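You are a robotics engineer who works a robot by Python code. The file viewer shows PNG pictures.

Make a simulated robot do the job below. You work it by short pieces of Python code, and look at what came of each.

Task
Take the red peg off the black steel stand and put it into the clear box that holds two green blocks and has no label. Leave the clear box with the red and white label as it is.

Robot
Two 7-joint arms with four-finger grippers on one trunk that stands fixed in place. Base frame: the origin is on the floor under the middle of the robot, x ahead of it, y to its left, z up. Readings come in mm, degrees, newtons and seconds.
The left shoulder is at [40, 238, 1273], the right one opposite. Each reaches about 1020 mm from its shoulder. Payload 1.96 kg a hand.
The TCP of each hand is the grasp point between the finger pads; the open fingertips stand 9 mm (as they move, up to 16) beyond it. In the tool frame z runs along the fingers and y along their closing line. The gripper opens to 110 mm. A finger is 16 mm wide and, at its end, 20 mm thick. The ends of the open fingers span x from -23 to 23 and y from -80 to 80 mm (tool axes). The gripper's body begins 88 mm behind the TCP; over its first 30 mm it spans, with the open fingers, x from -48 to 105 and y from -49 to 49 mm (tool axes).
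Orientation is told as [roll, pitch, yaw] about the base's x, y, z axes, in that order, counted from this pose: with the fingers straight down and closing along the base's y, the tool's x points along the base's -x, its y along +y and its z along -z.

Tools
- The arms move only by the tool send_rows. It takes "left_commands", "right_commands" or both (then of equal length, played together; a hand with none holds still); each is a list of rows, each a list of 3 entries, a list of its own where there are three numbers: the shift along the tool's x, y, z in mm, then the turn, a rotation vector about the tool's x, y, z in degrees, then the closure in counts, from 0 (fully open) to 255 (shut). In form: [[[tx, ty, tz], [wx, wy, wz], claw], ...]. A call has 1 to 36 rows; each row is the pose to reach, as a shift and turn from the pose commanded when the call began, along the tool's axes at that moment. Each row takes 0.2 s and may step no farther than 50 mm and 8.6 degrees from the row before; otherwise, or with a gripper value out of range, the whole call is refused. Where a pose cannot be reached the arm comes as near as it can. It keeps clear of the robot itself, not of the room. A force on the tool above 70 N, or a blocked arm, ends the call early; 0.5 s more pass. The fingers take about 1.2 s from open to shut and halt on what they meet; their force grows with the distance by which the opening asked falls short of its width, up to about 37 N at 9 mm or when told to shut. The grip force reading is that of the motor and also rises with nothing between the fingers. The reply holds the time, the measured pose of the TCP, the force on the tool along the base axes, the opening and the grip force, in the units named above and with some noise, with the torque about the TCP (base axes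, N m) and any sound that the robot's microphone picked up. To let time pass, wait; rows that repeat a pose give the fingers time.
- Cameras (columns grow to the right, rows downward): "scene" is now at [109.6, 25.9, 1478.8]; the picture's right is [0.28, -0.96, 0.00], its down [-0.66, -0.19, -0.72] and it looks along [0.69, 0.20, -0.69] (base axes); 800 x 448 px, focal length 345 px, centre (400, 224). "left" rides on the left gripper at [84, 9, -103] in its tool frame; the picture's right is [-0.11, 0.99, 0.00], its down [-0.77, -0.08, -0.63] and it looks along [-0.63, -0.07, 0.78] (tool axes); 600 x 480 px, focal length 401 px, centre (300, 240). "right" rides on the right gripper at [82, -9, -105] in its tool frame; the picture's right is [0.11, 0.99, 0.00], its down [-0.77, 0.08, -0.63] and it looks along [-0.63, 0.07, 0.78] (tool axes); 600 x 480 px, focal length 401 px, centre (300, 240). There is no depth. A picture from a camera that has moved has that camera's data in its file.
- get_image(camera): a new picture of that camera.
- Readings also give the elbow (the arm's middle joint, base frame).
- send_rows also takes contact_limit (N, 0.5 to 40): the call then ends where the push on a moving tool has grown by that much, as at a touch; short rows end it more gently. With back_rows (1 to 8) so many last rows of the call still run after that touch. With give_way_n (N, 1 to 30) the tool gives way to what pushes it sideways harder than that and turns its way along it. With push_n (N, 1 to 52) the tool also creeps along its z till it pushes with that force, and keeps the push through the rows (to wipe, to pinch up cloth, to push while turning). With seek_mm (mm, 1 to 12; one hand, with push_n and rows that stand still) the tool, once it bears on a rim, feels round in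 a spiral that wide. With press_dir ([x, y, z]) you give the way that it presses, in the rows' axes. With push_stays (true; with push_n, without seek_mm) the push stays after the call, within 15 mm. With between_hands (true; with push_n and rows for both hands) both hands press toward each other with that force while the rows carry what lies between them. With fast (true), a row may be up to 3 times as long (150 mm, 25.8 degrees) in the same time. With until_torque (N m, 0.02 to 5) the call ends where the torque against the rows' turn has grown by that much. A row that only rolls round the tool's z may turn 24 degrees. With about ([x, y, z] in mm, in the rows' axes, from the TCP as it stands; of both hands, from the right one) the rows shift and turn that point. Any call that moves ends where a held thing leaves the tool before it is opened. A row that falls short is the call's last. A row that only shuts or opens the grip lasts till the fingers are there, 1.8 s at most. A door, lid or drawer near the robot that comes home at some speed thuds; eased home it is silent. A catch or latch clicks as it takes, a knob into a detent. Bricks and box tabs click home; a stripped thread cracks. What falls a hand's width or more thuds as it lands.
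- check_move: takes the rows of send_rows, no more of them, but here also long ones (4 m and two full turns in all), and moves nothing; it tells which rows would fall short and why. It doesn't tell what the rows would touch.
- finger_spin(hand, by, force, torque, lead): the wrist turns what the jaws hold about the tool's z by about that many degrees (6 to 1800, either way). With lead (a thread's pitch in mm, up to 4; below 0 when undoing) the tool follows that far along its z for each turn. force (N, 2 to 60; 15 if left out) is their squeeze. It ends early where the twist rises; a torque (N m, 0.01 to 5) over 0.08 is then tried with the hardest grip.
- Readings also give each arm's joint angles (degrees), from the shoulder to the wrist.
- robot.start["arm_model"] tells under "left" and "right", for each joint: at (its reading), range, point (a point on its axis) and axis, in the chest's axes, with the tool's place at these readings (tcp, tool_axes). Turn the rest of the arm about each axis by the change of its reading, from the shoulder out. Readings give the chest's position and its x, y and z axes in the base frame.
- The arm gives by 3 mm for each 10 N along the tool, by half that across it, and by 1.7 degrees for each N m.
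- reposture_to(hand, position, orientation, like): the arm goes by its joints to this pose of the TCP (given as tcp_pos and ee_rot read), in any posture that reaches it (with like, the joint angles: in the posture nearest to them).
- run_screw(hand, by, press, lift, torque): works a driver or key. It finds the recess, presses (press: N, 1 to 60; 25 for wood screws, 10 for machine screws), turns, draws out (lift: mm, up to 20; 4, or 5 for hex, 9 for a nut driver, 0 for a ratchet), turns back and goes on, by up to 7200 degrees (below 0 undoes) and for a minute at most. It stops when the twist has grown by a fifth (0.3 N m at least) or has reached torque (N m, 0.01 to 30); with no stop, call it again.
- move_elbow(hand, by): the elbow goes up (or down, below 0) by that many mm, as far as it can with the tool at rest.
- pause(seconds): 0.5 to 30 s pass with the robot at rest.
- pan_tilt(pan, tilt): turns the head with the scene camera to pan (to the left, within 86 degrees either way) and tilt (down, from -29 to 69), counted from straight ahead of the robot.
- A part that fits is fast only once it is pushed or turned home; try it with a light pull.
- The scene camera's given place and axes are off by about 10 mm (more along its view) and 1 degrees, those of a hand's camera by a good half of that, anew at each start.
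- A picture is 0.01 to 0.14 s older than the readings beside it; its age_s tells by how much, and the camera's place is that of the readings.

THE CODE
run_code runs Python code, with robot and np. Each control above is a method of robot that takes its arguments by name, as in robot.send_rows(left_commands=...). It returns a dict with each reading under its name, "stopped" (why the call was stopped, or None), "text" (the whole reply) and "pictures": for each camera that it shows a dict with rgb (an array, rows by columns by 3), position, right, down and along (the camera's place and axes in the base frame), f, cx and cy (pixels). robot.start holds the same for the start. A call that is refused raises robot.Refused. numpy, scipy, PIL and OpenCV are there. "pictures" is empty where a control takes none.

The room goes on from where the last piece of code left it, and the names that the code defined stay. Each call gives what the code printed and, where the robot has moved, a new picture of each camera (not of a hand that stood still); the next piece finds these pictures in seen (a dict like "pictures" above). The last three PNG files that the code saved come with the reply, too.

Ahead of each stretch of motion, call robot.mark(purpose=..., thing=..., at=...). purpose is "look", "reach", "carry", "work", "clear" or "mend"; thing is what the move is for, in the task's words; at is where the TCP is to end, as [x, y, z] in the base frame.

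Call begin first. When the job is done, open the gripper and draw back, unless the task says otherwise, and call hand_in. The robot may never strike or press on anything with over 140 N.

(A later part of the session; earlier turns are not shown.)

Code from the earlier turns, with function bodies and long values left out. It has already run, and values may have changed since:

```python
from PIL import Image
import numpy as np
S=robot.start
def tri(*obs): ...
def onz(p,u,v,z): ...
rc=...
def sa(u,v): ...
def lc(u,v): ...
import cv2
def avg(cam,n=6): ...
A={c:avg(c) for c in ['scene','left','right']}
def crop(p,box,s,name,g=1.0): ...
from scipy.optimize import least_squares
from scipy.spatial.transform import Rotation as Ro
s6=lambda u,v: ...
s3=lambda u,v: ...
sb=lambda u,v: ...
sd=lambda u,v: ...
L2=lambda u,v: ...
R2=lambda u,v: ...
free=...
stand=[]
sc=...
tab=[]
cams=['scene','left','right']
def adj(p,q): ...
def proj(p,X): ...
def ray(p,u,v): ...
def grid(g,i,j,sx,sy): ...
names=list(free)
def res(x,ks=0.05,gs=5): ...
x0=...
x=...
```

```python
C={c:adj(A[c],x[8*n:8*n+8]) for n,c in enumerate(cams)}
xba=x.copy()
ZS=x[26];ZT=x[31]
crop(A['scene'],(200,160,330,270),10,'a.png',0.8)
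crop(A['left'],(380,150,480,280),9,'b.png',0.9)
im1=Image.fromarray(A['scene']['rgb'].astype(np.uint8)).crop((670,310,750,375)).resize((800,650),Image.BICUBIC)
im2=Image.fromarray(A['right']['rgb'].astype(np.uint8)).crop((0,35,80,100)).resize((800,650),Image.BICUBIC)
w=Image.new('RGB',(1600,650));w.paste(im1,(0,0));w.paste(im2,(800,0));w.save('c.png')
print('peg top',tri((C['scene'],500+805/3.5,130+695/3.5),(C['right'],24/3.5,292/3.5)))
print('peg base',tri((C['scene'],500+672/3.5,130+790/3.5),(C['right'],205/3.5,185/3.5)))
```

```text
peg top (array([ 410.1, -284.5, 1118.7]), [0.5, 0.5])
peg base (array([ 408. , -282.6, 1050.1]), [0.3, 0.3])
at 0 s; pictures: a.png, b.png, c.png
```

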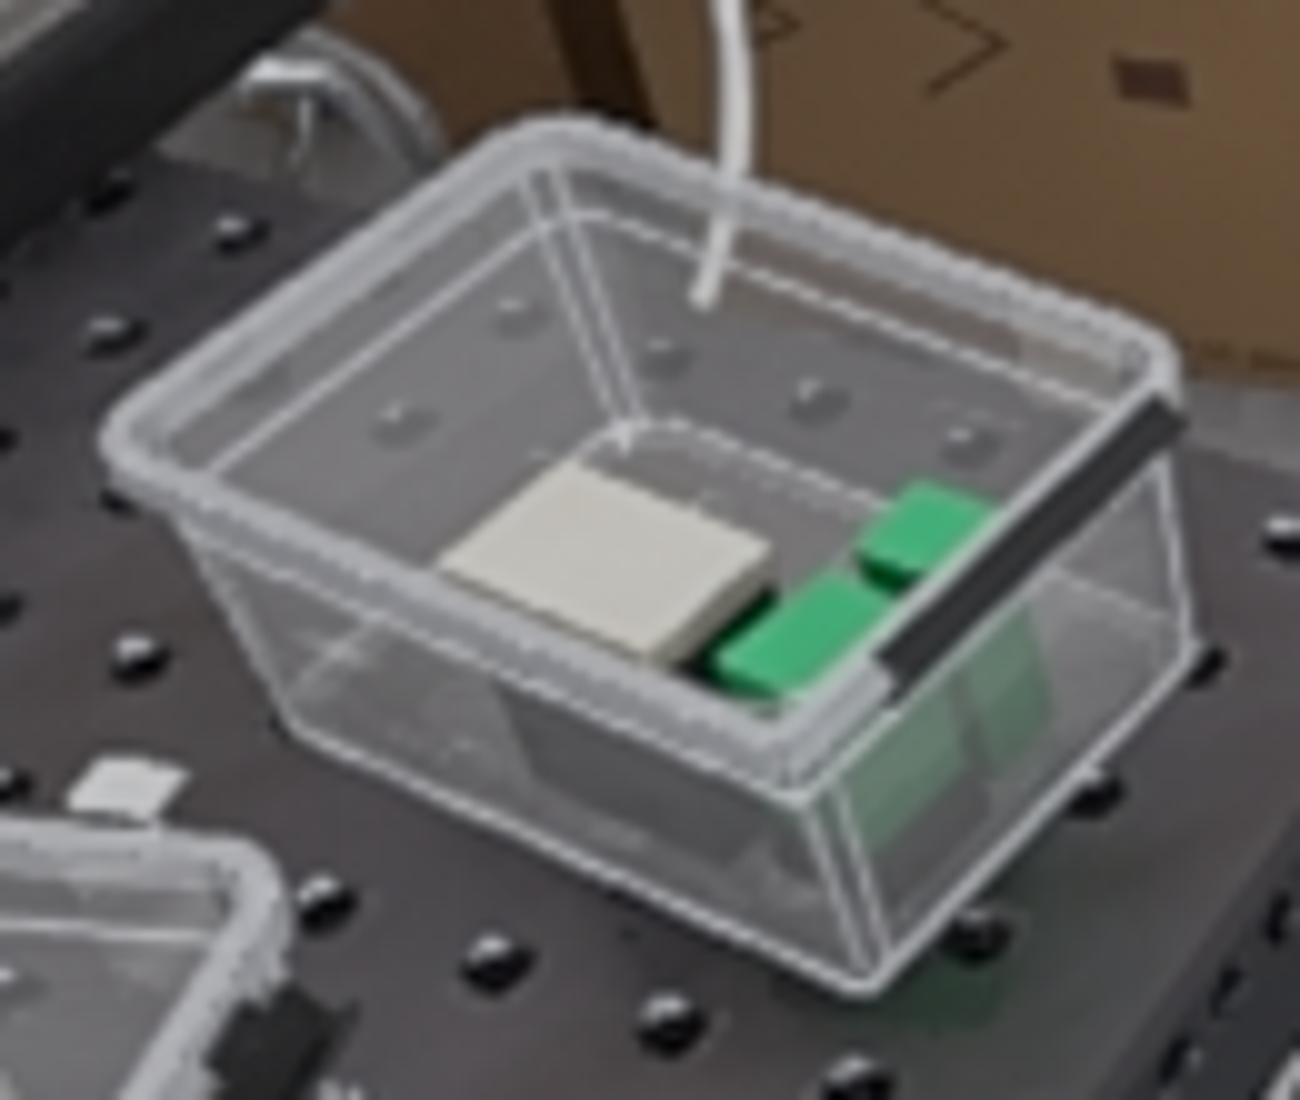

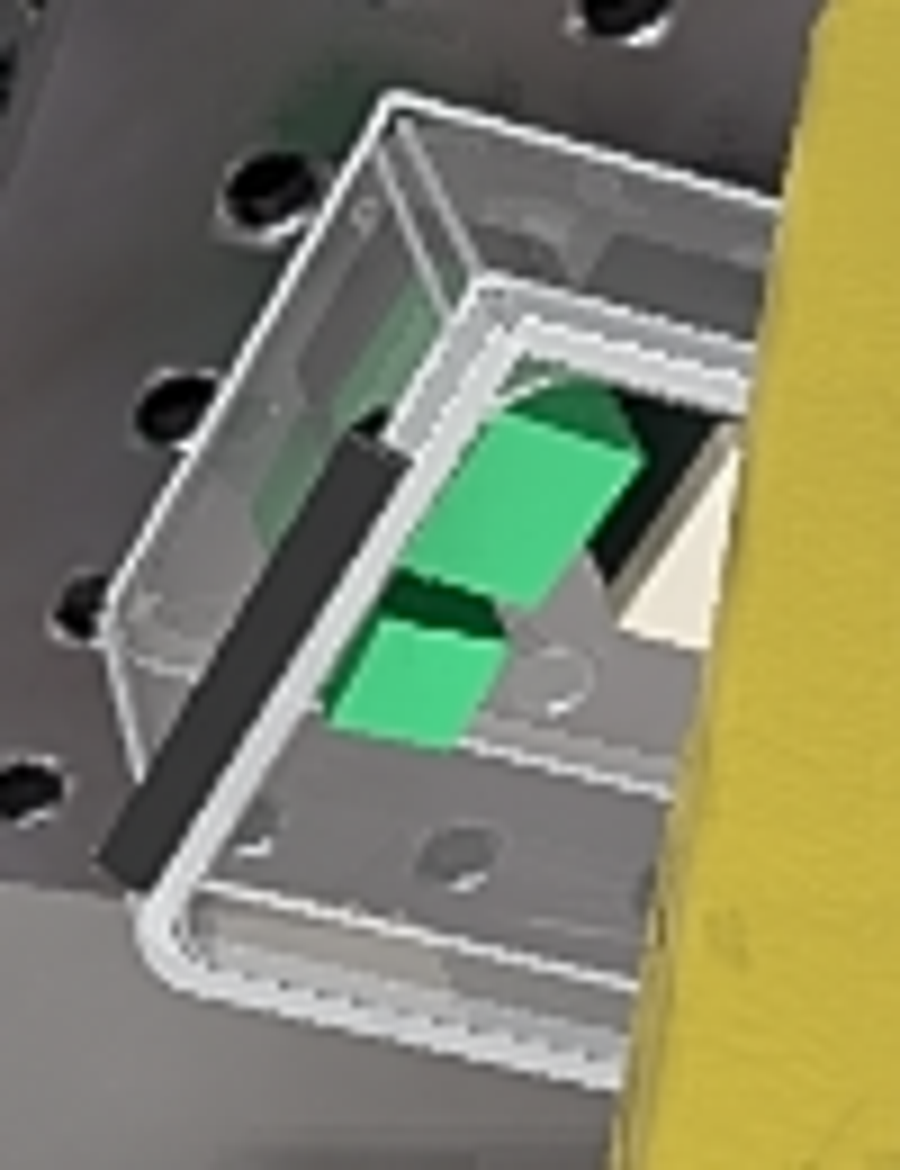

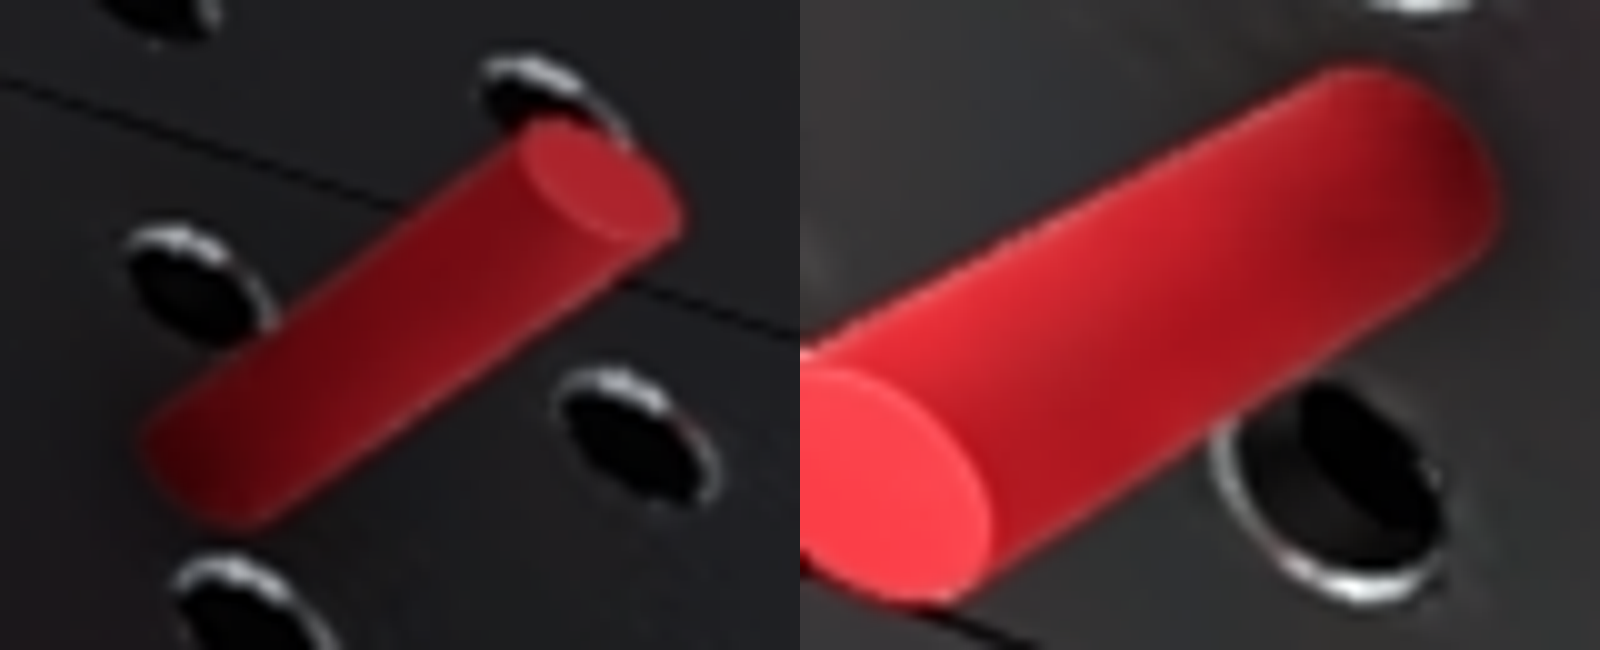

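```python
sA=lambda u,v:(C['scene'],200+u/10,160+v/10)
lB=lambda u,v:(C['left'],380+u/9,150+v/9)
print('pegtop',tri((C['scene'],670+60.1,310+18.0),(C['right'],7.5,35+48.5)))
print('pegbase',tri((C['scene'],670+21.5,310+46.7),(C['right'],60.0,35+16.7)))
print('bot NR',tri(sA(865,992),lB(393,97)))
print('bot FR',tri(sA(1192,640),lB(105,625)))
print('rim NR',tri(sA(775,735),lB(520,325)))
print('rim FR',tri(sA(1160,350),lB(160,960)))
print('g1',tri(sA(712,652),lB(645,457)),tri(sA(828,572),lB(535,610)))
print('g2',tri(sA(855,545),lB(510,645)),tri(sA(925,480),lB(450,750)))
print('cream',tri(sA(772,546),lB(617,628)))
for n,uv in dict(NL=(295,735),FL=(650,425),NR=(865,992),FR=(1192,640)).items(): print('floor',n,onz(*sA(*uv),ZT+2))
for z in (935,945):
  for n,uv in dict(NL=(115,435),FL=(560,125),NR=(775,735),FR=(1160,350)).items(): print('rim',n,onz(*sA(*uv),z))
for z in (895,905):
  for uv in [(438,565),(565,460),(772,546),(650,655)]: print('cream',onz(*sA(*uv),z))
# whiteboard frame lower edge, on table's plane
for uv in [(120,745),(400,540),(740,265)]: print('board edge',[onz(C['scene'],uv[0]/3.5,100+uv[1]/3.5,z) for z in (ZT,900,1000)])
for uv in [(270.3,190),(265,131),(224,22)]:
    o,d=ray(C['scene'],*uv);print('cord',[o+d*t for t in (200,250,300,500,800)])
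```

```text
pegtop (array([ 408.5, -282.4, 1121.5]), [0.5, 0.5])
pegbase (array([ 406.9, -282. , 1049.5]), [0.5, 0.5])
bot NR (array([534. , 426.4, 837. ]), [0.6, 0.6])
bot FR (array([653.4, 399. , 849.2]), [0.5, 0.5])
rim NR (array([523.7, 418.9, 937.5]), [0.6, 0.6])
rim FR (array([664.3, 396.9, 939.4]), [0.9, 0.9])
g1 (array([556.6, 458.4, 920. ]), [0.4, 0.4]) (array([600.1, 457.5, 906. ]), [0.8, 0.8])
g2 (array([605.7, 452.8, 910.7]), [0.2, 0.2]) (array([634. , 451.1, 907.4]), [0.1, 0.1])
cream (array([599.8, 471.5, 910.4]), [0.4, 0.4])
floor NL [557.9 598.  846.4]
floor FL [687.  578.8 846.4]
floor NR [527.3 420.9 846.4]
floor FR [656.3 400.5 846.4]
rim NL [565.  617.8 935. ]
rim FL [701.8 588.5 935. ]
rim NR [526.2 420.5 935. ]
rim FR [667.7 400.1 935. ]
rim NL [556.6 607.  945. ]
rim FL [690.9 578.1 945. ]
rim NR [518.5 413.2 945. ]
rim FR [657.4 393.2 945. ]
cream [582.3 556.7 895. ]
cream [624.6 549.2 895. ]
cream [612.7 483.7 895. ]
cream [570.9 491.1 895. ]
cream [574.2 547.6 905. ]
cream [615.8 540.3 905. ]
cream [604.1 475.9 905. ]
cream [563.  483.2 905. ]
board edge [array([251.2, 835.5, 844.4]), array([238.8, 764.7, 900. ]), array([ 216.5,  637.3, 1000. ])]
board edge [array([420.5, 813.4, 844.4]), array([393.2, 744.5, 900. ]), array([ 344.3,  620.6, 1000. ])]
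board edge [array([745.8, 798.1, 844.4]), array([690. , 730.5, 900. ]), array([ 589.8,  609. , 1000. ])]
cord [array([ 228.7,  134.5, 1359.3]), array([ 258.5,  161.3, 1329.4]), array([ 288.2,  188.1, 1299.4]), array([ 407.2,  295.4, 1179.8]), array([ 585.7,  456.4, 1000.2])]
cord [array([ 245. ,  140.4, 1384.8]), array([ 278.9,  168.8, 1361.3]), array([ 312.7,  197.1, 1337.7]), array([ 448. ,  310.3, 1243.6]), array([ 650.9,  480.2, 1102.3])]
cord [array([ 256.2,  154.9, 1431.6]), array([ 292.8,  186.8, 1419.8]), array([ 329.4,  218.7, 1407.9]), array([ 475.9,  346.4, 1360.6]), array([ 695.5,  538. , 1289.5])]
at 0 s; pictures: none, as the robot has not moved
```

```python
def draw(p,pts,name,s=2,g=0.9,box=None):
    a=(255*(np.clip(p['rgb'],0,255)/255.)**g).astype(np.uint8)
    a=cv2.resize(a,None,fx=s,fy=s,interpolation=cv2.INTER_CUBIC)
    for X,l,col in pts:
        if (np.array(X)-p['position'])@p['along']<=1: continue
        u=proj(p,X)*s
        if abs(u).max()>1e4: continue
        cv2.circle(a,(int(u[0]),int(u[1])),3,col,-1)
        if l: cv2.putText(a,l,(int(u[0])+4,int(u[1])),cv2.FONT_HERSHEY_SIMPLEX,.45,col,1)
    im=Image.fromarray(a)
    if box: im=im.crop([int(b*s) for b in box])
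    im.save(name)
pts=[]
for uv,col in [((270.3,190),(255,0,0)),((265,131),(0,0,255)),((224,22),(255,0,255))]:
    o,d=ray(C['scene'],*uv)
    for t in range(250,1001,50): pts.append((o+d*t,str(t),col))
draw(C['left'],pts,'a.png');draw(C['right'],pts,'b.png')
crop(A['scene'],(0,0,800,448),2,'c.png',0.75)
```

```text
at 0 s; pictures: a.png, b.png, c.png
```

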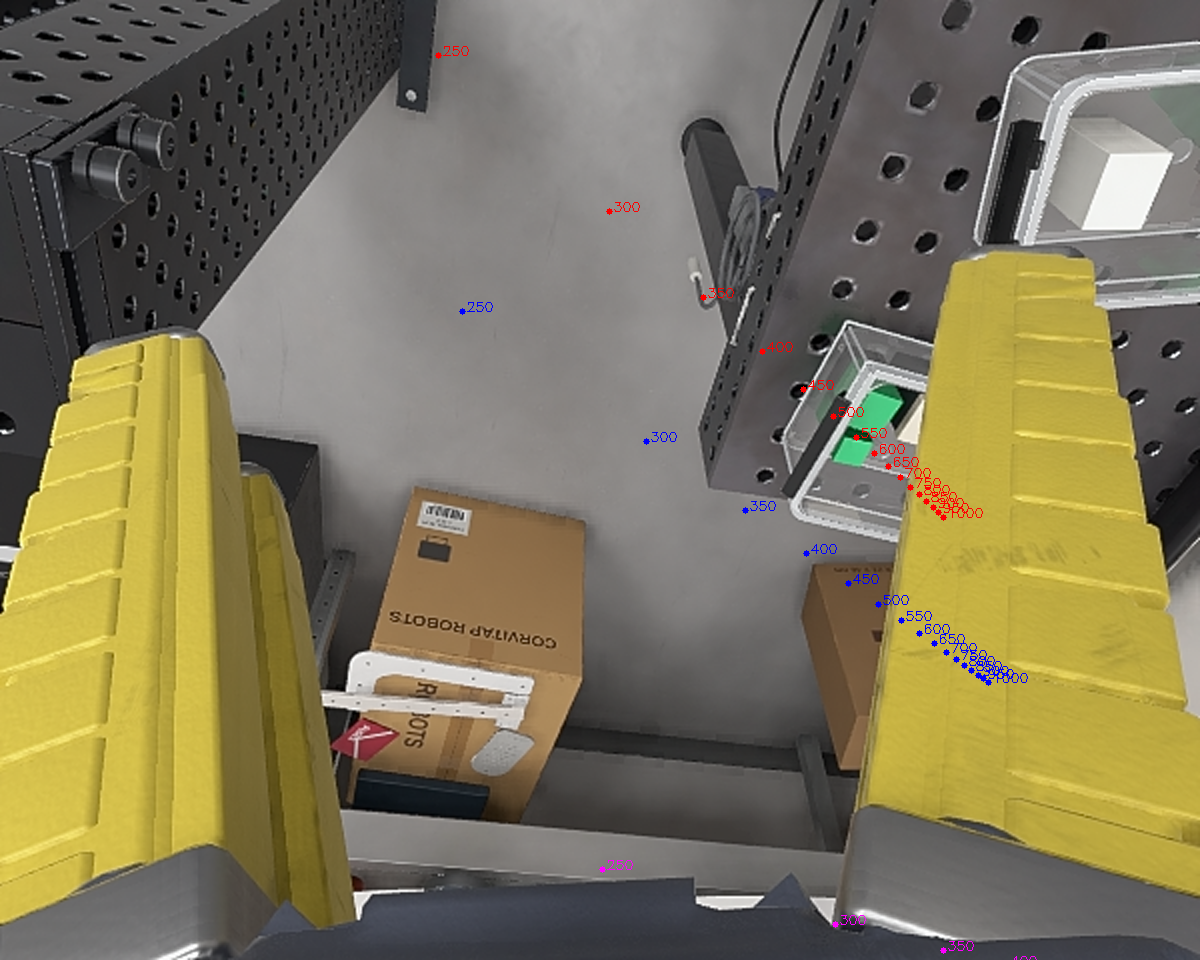

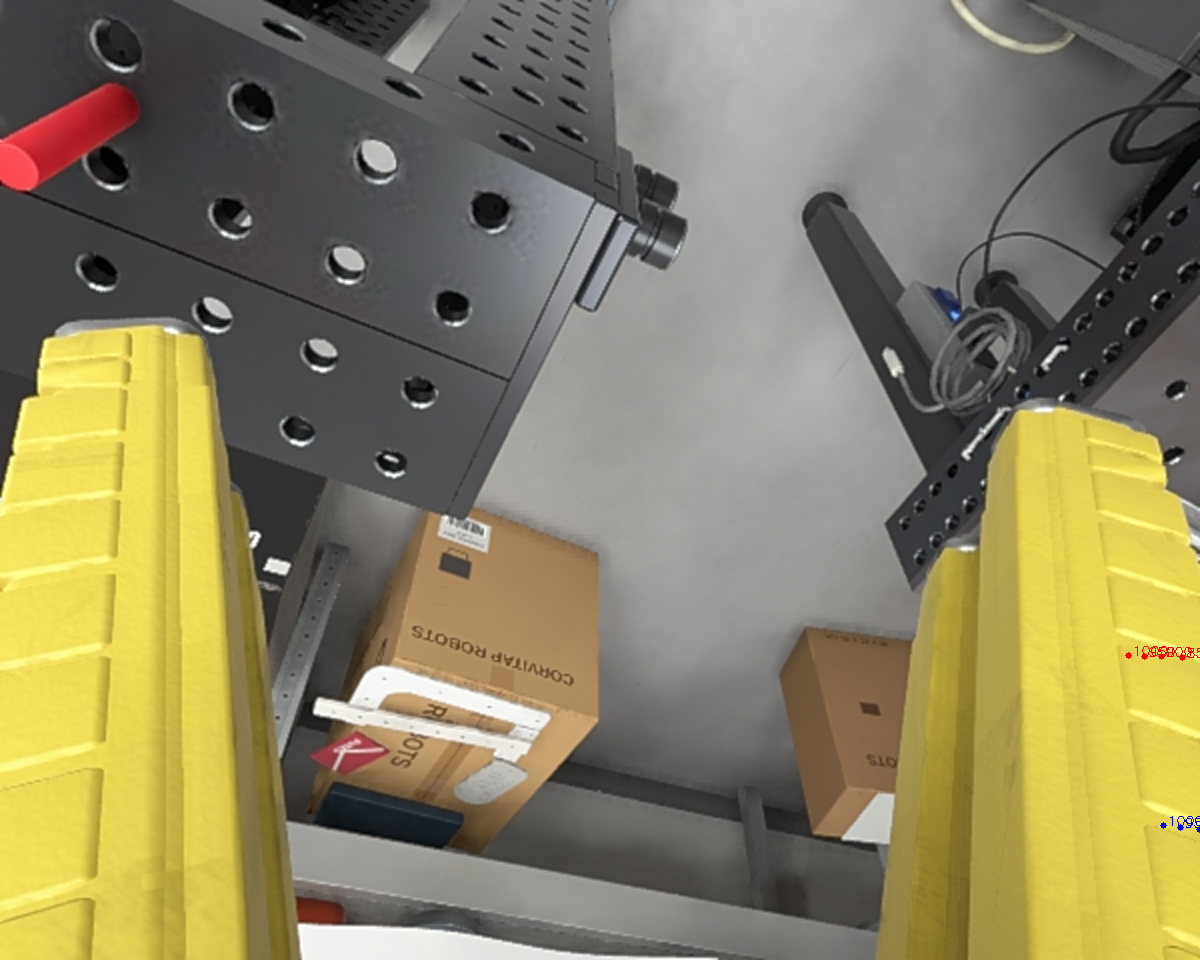

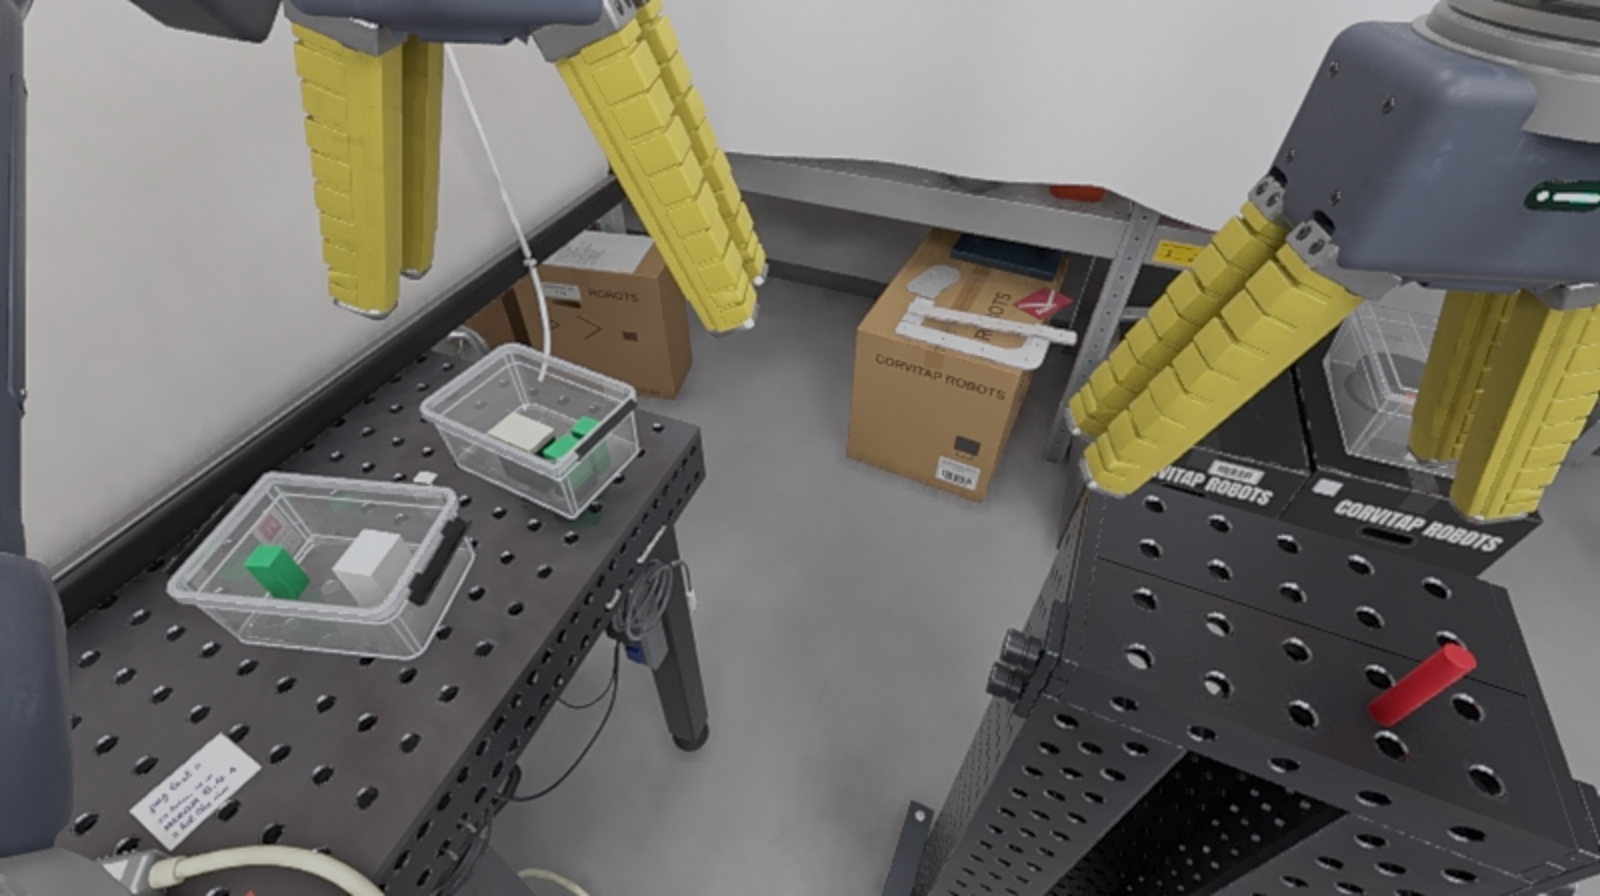

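```python
R0=np.diag([-1.,1,-1])
def Rof(rpy): return Ro.from_euler('xyz',rpy,degrees=True).as_matrix()@R0
def rpyof(R): return Ro.from_matrix(R@R0.T).as_euler('xyz',degrees=True)
pts=[]
for h in ['left','right']:
    p=np.array(S[h+'_tcp_pos']);R=Rof(S[h+'_ee_rot'])
    for xx in (-23,-7,7,23):
        for yy in (-80,-55,55,80):
            pts.append((p+R@[xx,yy,9],'',(255,0,0) if abs(yy)==55 else (0,0,255)))
draw(C['scene'],pts,'a.png',s=5,box=(130,0,400,190))
draw(C['scene'],pts,'b.png',s=5,box=(520,70,800,280))
draw(C['left'],pts,'c.png',s=2)
```

```text
at 0 s; pictures: a.png, b.png, c.png
```

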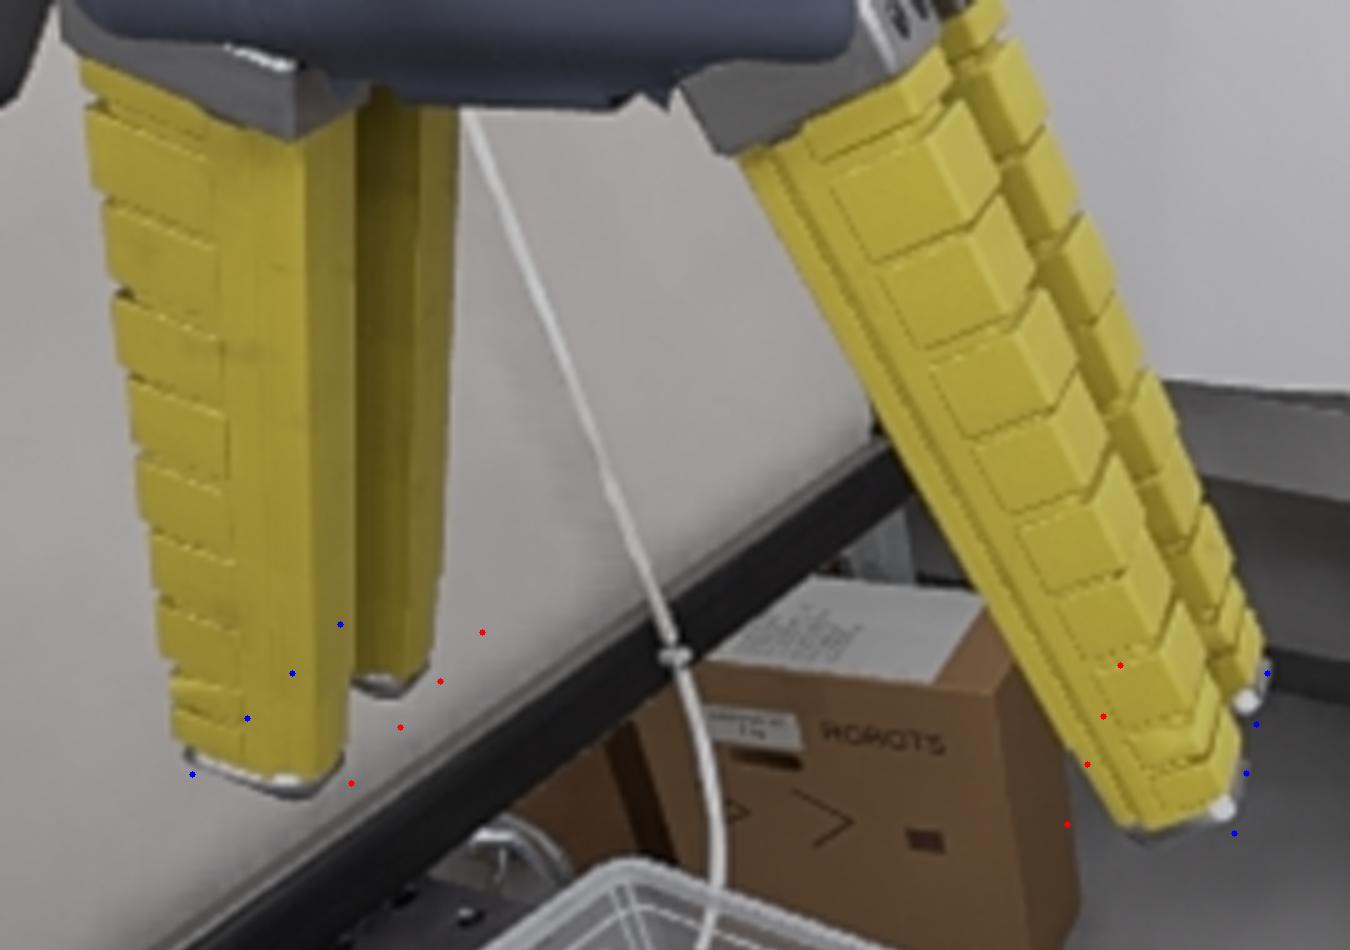

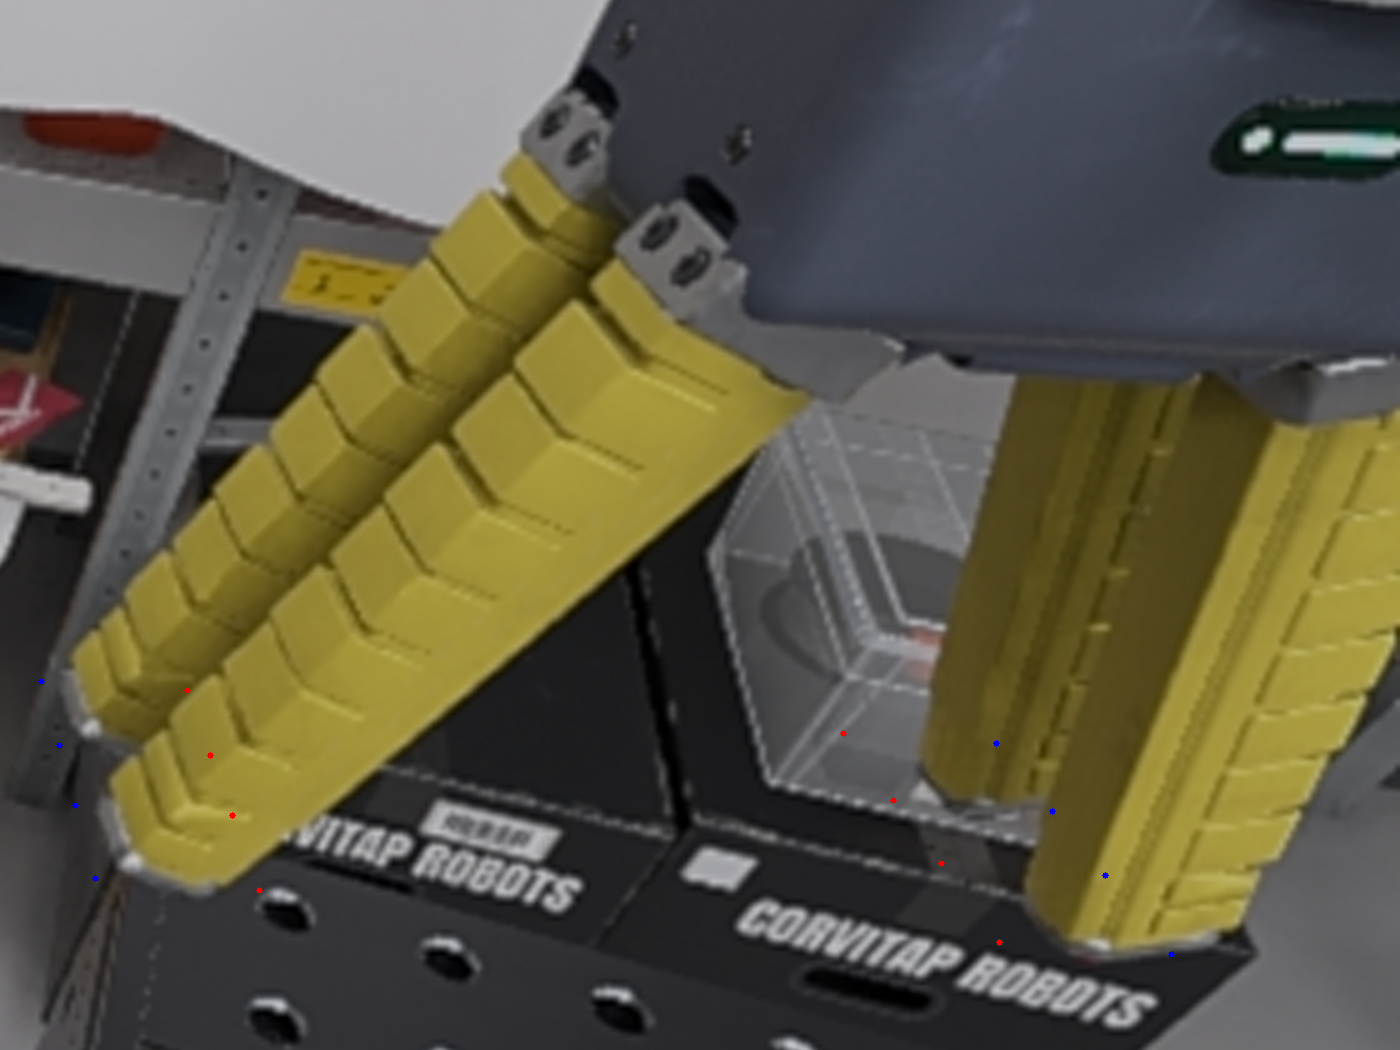

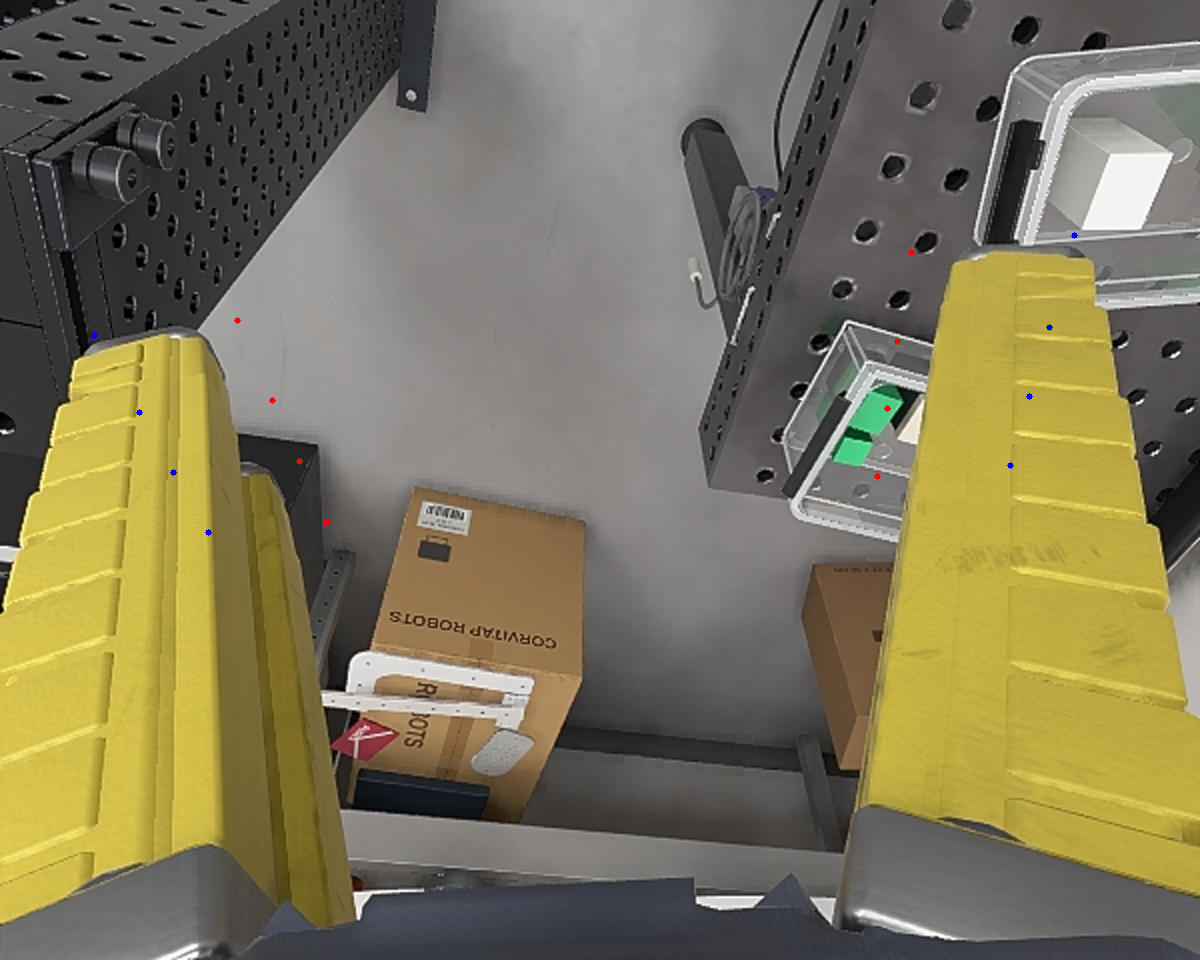

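```python
robot.mark(purpose="look",thing="free room to the right of the black steel stand",at=[352,-101,1288])
r=robot.pan_tilt(pan=-50,tilt=28)
print(r['text'])
B=avg('scene',4)
crop(B,(0,0,800,448),2,'a.png',0.75)
```

```text
t: 1.8
left_tcp_pos: [313.3, 186.0, 1336.5]
left_ee_rot: [-0.1, 0.2, 12.5]
left_contact_force: [-0.8, -0.3, -0.4]
left_wrist_torque: [0.01, 0.03, -0.02]
left_grip_width: 110.1
left_gripper_force: 0.1
left_joint angles: [116.5, 41.4, -64.3, 129.9, -95.8, 135.6, -118.1]
left_elbow: [347.6, 509.6, 1442.3]
right_tcp_pos: [351.7, -101.0, 1288.3]
right_ee_rot: [0.1, 0.0, 12.3]
right_contact_force: [0.2, 0.7, 0.0]
right_wrist_torque: [0.0, 0.04, -0.01]
right_grip_width: 109.9
right_gripper_force: 0.0
right_joint angles: [115.8, 30.9, -75.0, 127.1, -96.2, 120.5, -131.8]
right_elbow: [393.7, -436.5, 1454.3]
chest position: [0.4, 0.0, 1272.5]
chest axes: [[1.0, 0.0, 0.0], [0.0, 1.0, 0.0], [0.0, 0.0, 1.0]]
head pan, tilt: [-50.1, 28.0]
at 2 s; pictures: scene, a.png
```

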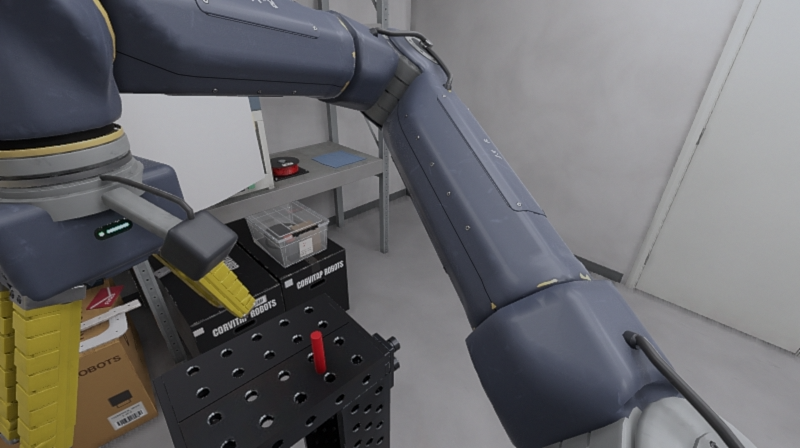

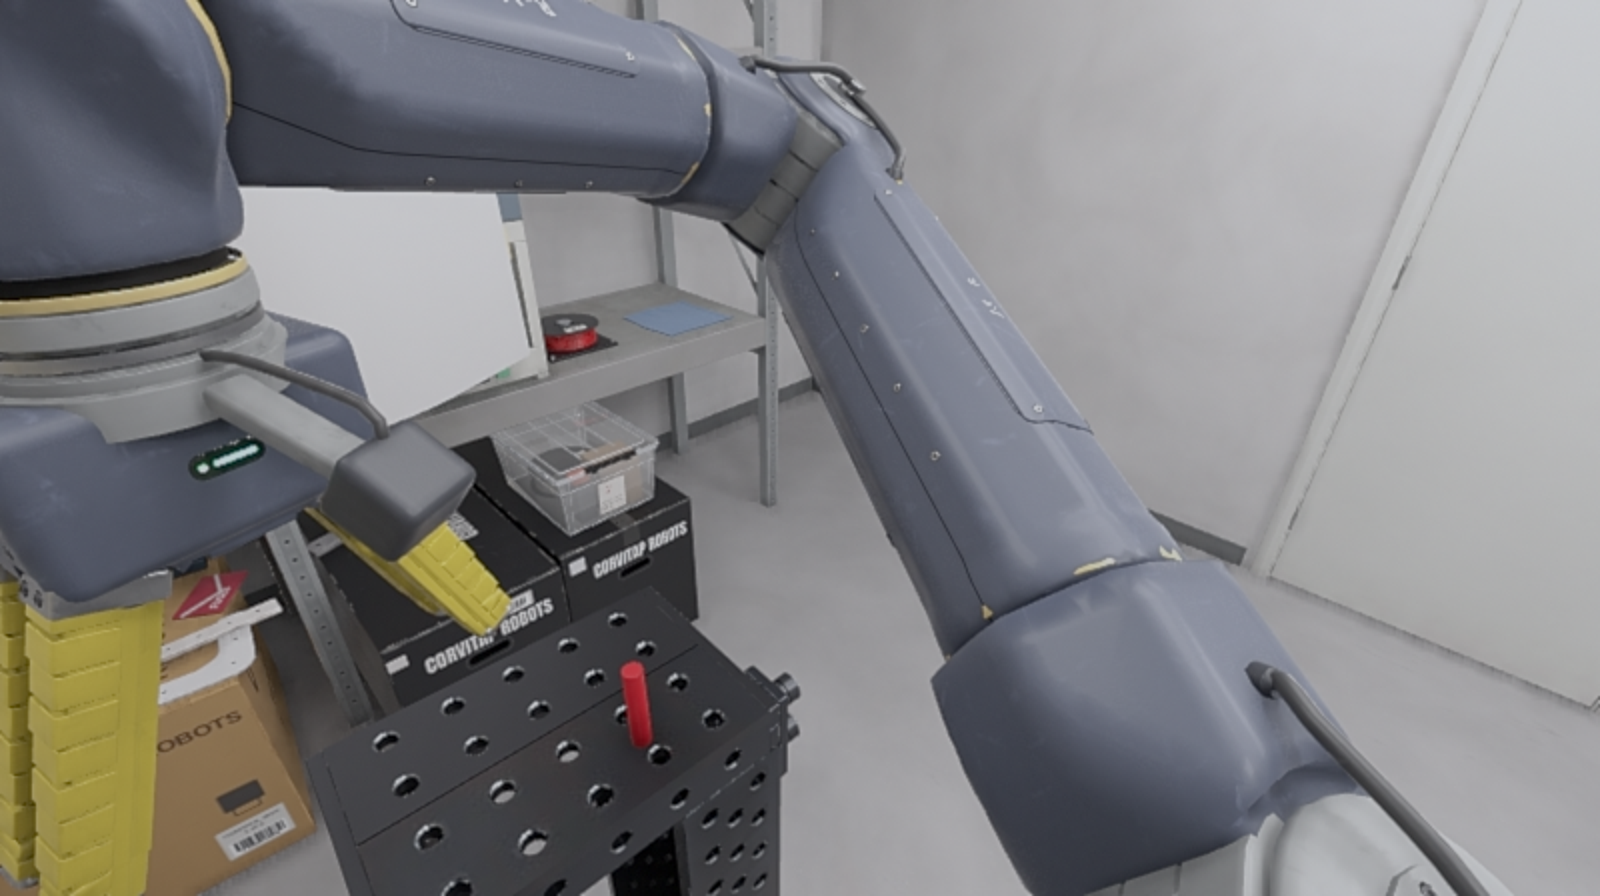

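```python
last=r
def pose(h): return np.array(last[h+'_tcp_pos'],float),Rof(last[h+'_ee_rot'])
def row(h,p,R,c):
    p0,Rc=pose(h)
    return [(Rc.T@(np.array(p,float)-p0)).round(2).tolist(),np.degrees(Ro.from_matrix(Rc.T@R).as_rotvec()).round(3).tolist(),int(c)]
Bc=adj(B,xba[:8])
print('peg top',onz(Bc,632/2,668/2,1121),'base',onz(Bc,642/2,740/2,1048))
PEG=np.array([408,-282.5,1121.])
for yaw in (-10,-30,-50):
    R=Rof([0,0,yaw]);t=PEG-R@[15,0,0]
    rr=row('right',[330,-580,1290],Rof([0,0,-30]),0)
    o=robot.check_move(left_commands=[row('left',t+[0,0,70],R,100),row('left',t+[0,0,-15],R,100),row('left',t+[0,0,50],R,100),row('left',[520,300,1130],Rof([0,0,-9]),100),row('left',[645,520,1050],Rof([0,0,-9]),100),row('left',[645,520,905],Rof([0,0,-9]),100)],right_commands=[rr]*6)
    print(yaw,o['text'])
```

```text
peg top [ 407.3 -278.5 1121. ] base [ 403.8 -276.1 1048. ]
-10 left hand would fall short: row 5, 6 (row 5: joint 7 at its end (1 is at the shoulder); short by 173.0 mm and 0.0 degrees; another posture of the arm reaches the last pose)
right hand would fall short: row 1, 2, 3, 4, 5, 6 (row 1: joint 1, 7 at its end (1 is at the shoulder); short by 110.0 mm and 10.0 degrees; another posture of the arm reaches the last pose)
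-30 left hand would fall short: row 5, 6 (row 5: joint 7 at its end (1 is at the shoulder); short by 173.0 mm and 0.0 degrees; another posture of the arm reaches the last pose)
right hand would fall short: row 1, 2, 3, 4, 5, 6 (row 1: joint 1, 7 at its end (1 is at the shoulder); short by 110.0 mm and 10.0 degrees; another posture of the arm reaches the last pose)
-50 left hand would fall short: row 5, 6 (row 5: joint 7 at its end (1 is at the shoulder); short by 178.0 mm and 0.0 degrees; another posture of the arm reaches the last pose)
right hand would fall short: row 1, 2, 3, 4, 5, 6 (row 1: joint 1, 7 at its end (1 is at the shoulder); short by 110.0 mm and 10.0 degrees; another posture of the arm reaches the last pose)
at 2 s; pictures: scene
```

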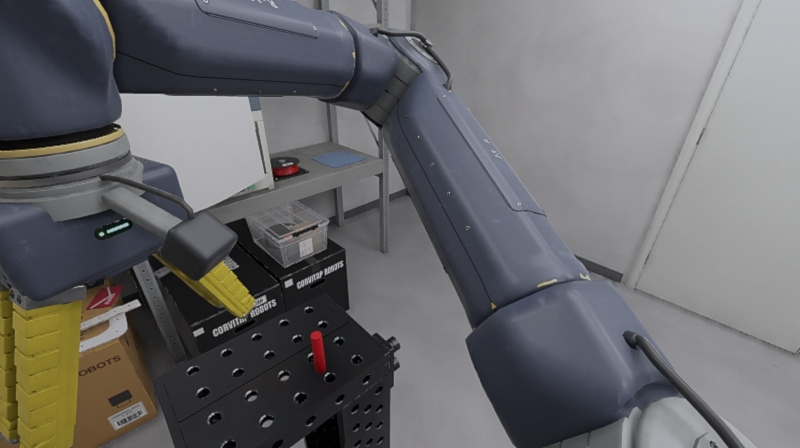

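```python
for yaw,pp in [(-50,[330,-580,1250]),(-65,[330,-580,1250]),(-50,[380,-560,1250]),(-60,[400,-560,1270]),(-75,[330,-560,1250])]:
    o=robot.check_move(right_commands=[row('right',pp,Rof([0,0,yaw]),0)])
    print(yaw,pp,o['text'])
print(o.keys())
rr=row('right',[380,-560,1250],Rof([0,0,-60]),0)
for yaw in (-10,12):
  for y2 in (20,35,50,81,120,171):
    R=Rof([0,0,yaw]);t=PEG-R@[15,0,0];R2_=Rof([0,0,y2])
    o=robot.check_move(left_commands=[row('left',t+[0,0,70],R,100),row('left',t+[0,0,-15],R,100),row('left',t+[0,0,50],R,100),row('left',[520,300,1130],R2_,100),row('left',[645,520,1050],R2_,100),row('left',[645,520,905],R2_,100)],right_commands=[rr]*6)
    print(yaw,y2,o['text'])
```

```text
-50 [330, -580, 1250] right hand would fall short: row 1 (row 1: joint 1, 7 at its end (1 is at the shoulder); short by 50.0 mm and 6.0 degrees; another posture of the arm reaches the last pose)
-65 [330, -580, 1250] right hand would fall short: row 1 (row 1: joint 1, 6 at its end (1 is at the shoulder); short by 45.0 mm and 7.0 degrees; another posture of the arm reaches the last pose)
-50 [380, -560, 1250] every row is in reach
-60 [400, -560, 1270] every row is in reach
-75 [330, -560, 1250] right hand would fall short: row 1 (row 1: joint 1, 6 at its end (1 is at the shoulder); short by 29.0 mm and 5.0 degrees; another posture of the arm reaches the last pose)
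dict_keys(['stopped', 'text', 'right hand would fall short', 'pictures'])
-10 20 every row is in reach
-10 35 every row is in reach
-10 50 every row is in reach
-10 81 every row is in reach
-10 120 every row is in reach
-10 171 every row is in reach
12 20 every row is in reach
12 35 every row is in reach
12 50 every row is in reach
12 81 every row is in reach
12 120 every row is in reach
12 171 every row is in reach
at 2 s; pictures: scene
```

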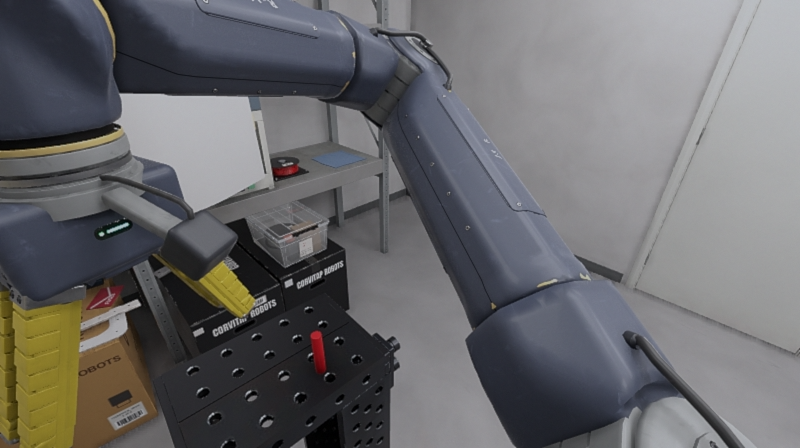

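```python
from scipy.spatial.transform import Slerp
def prof(n,ramp=3):
    w=np.array([min(1,(i+1)/(ramp+1),(n-i)/(ramp+1)) for i in range(n)]);return np.cumsum(w)/w.sum()
def bez(Ps,m=400):
    t=np.linspace(0,1,m)[:,None];Q=[np.tile(np.array(p,float),(m,1)) for p in Ps]
    while len(Q)>1: Q=[a*(1-t)+b*t for a,b in zip(Q[:-1],Q[1:])]
    return Q[0]
def path(h,via,R1,c0,c1,n,ramp=3):
    p0,Rc=pose(h);Q=bez([p0]+via);s=np.r_[0,np.cumsum(np.linalg.norm(np.diff(Q,axis=0),axis=1))];s/=max(s[-1],1e-9)
    sl=Slerp([0,1],Ro.from_matrix([Rc,R1]));out=[]
    for u in np.clip(prof(n,ramp),0,1):
        p=[np.interp(u,s,Q[:,k]) for k in range(3)]
        out.append(row(h,p,sl(u).as_matrix(),round(c0+(c1-c0)*u)))
    return out
RG=Rof([0,0,0]);t=PEG-RG@[15,0,0]
Lr=path('left',[[400,-200,1270],t+[0,0,50]],RG,0,150,15)
Rr=path('right',[[430,-330,1280],[440,-580,1240]],Rof([0,0,-50]),0,0,15)
o=robot.check_move(left_commands=Lr,right_commands=Rr);print(o['text'])
if 'every row is in reach' in o['text']:
    robot.mark(purpose="reach",thing="red peg",at=(t+[0,0,50]).tolist())
    last=robot.send_rows(left_commands=Lr,right_commands=Rr);print(last['text'])
```

```text
every row is in reach
t: 5.2
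left_tcp_pos: [423.1, -282.4, 1167.8]
left_ee_rot: [0.1, -0.3, -0.1]
left_contact_force: [-0.1, 0.9, 0.3]
left_wrist_torque: [0.01, 0.02, -0.03]
left_grip_width: 46.2
left_gripper_force: 3.2
left_joint angles: [104.2, -19.2, -85.9, 77.5, -114.1, 113.0, -119.6]
left_elbow: [433.2, 63.9, 1373.7]
right_tcp_pos: [439.8, -580.6, 1242.2]
right_ee_rot: [0.2, 0.0, -50.0]
right_contact_force: [0.0, -0.8, 0.2]
right_wrist_torque: [0.01, 0.01, -0.02]
right_grip_width: 109.9
right_gripper_force: 0.1
right_joint angles: [134.8, 79.0, -112.0, 99.7, -133.7, 142.5, -164.5]
right_elbow: [128.3, -665.5, 1346.2]
left joints allow a turn about the tool's z of: [50.0, -310.0]
right joints allow a turn about the tool's z of: [350.0, -10.0]
chest position: [0.4, 0.1, 1272.5]
chest axes: [[1.0, 0.0, 0.0], [0.0, 1.0, -0.0001], [0.0, 0.0001, 1.0]]
head pan, tilt: [-50.1, 28.0]
at 5 s; pictures: scene, right, left
```

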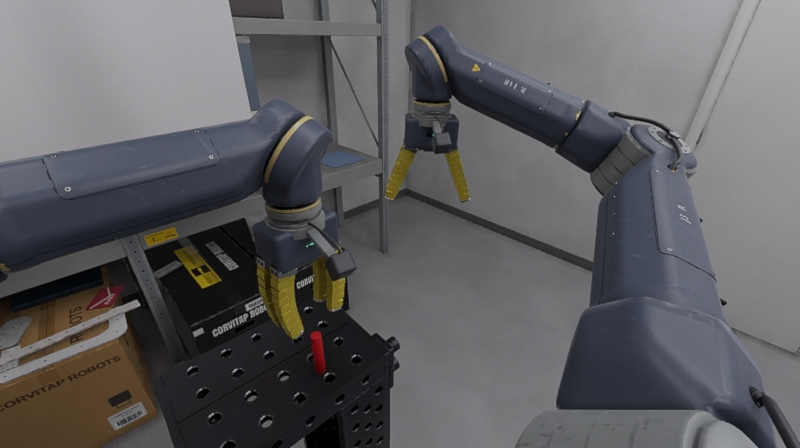

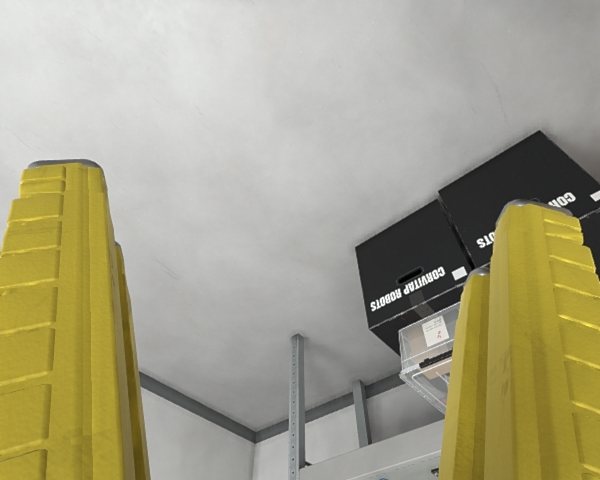

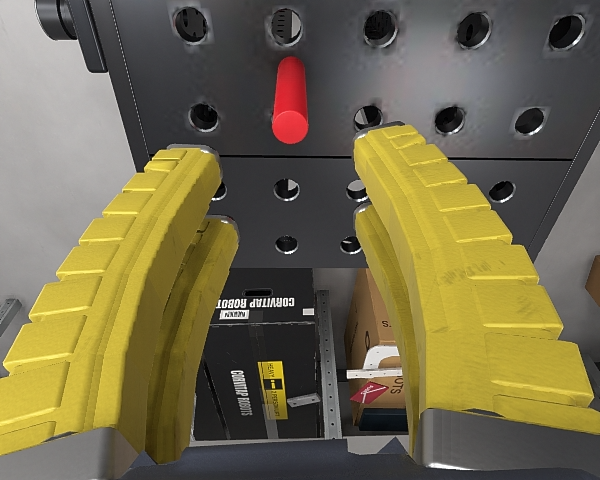

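```python
L1=avg('left',4);B1=avg('scene',4)
L1c=adj(L1,xba[8:16])
p,R=pose('left')
pts=[(PEG,'top',(0,255,0)),(np.r_[PEG[:2],1048],'base',(0,255,0))]
for i in range(4):
    for j in range(5): pts.append((grid(xba[24:29],i,j,1,-1),'',(0,255,255)))
for xx in (-23,-7,7,23):
    for yy in (-23,23):
        pts.append((p+R@[xx,yy,0],'',(255,0,0)));pts.append((p+R@[xx,yy,14],'',(0,0,255)))
draw(L1c,pts,'a.png',s=3,box=(120,0,600,300))
draw(L1,pts,'b.png',s=3,box=(120,0,600,300))
draw(adj(B1,xba[:8]),pts,'c.png',s=8,box=(240,250,380,400))
```

```text
at 5 s; pictures: a.png, b.png, c.png
```

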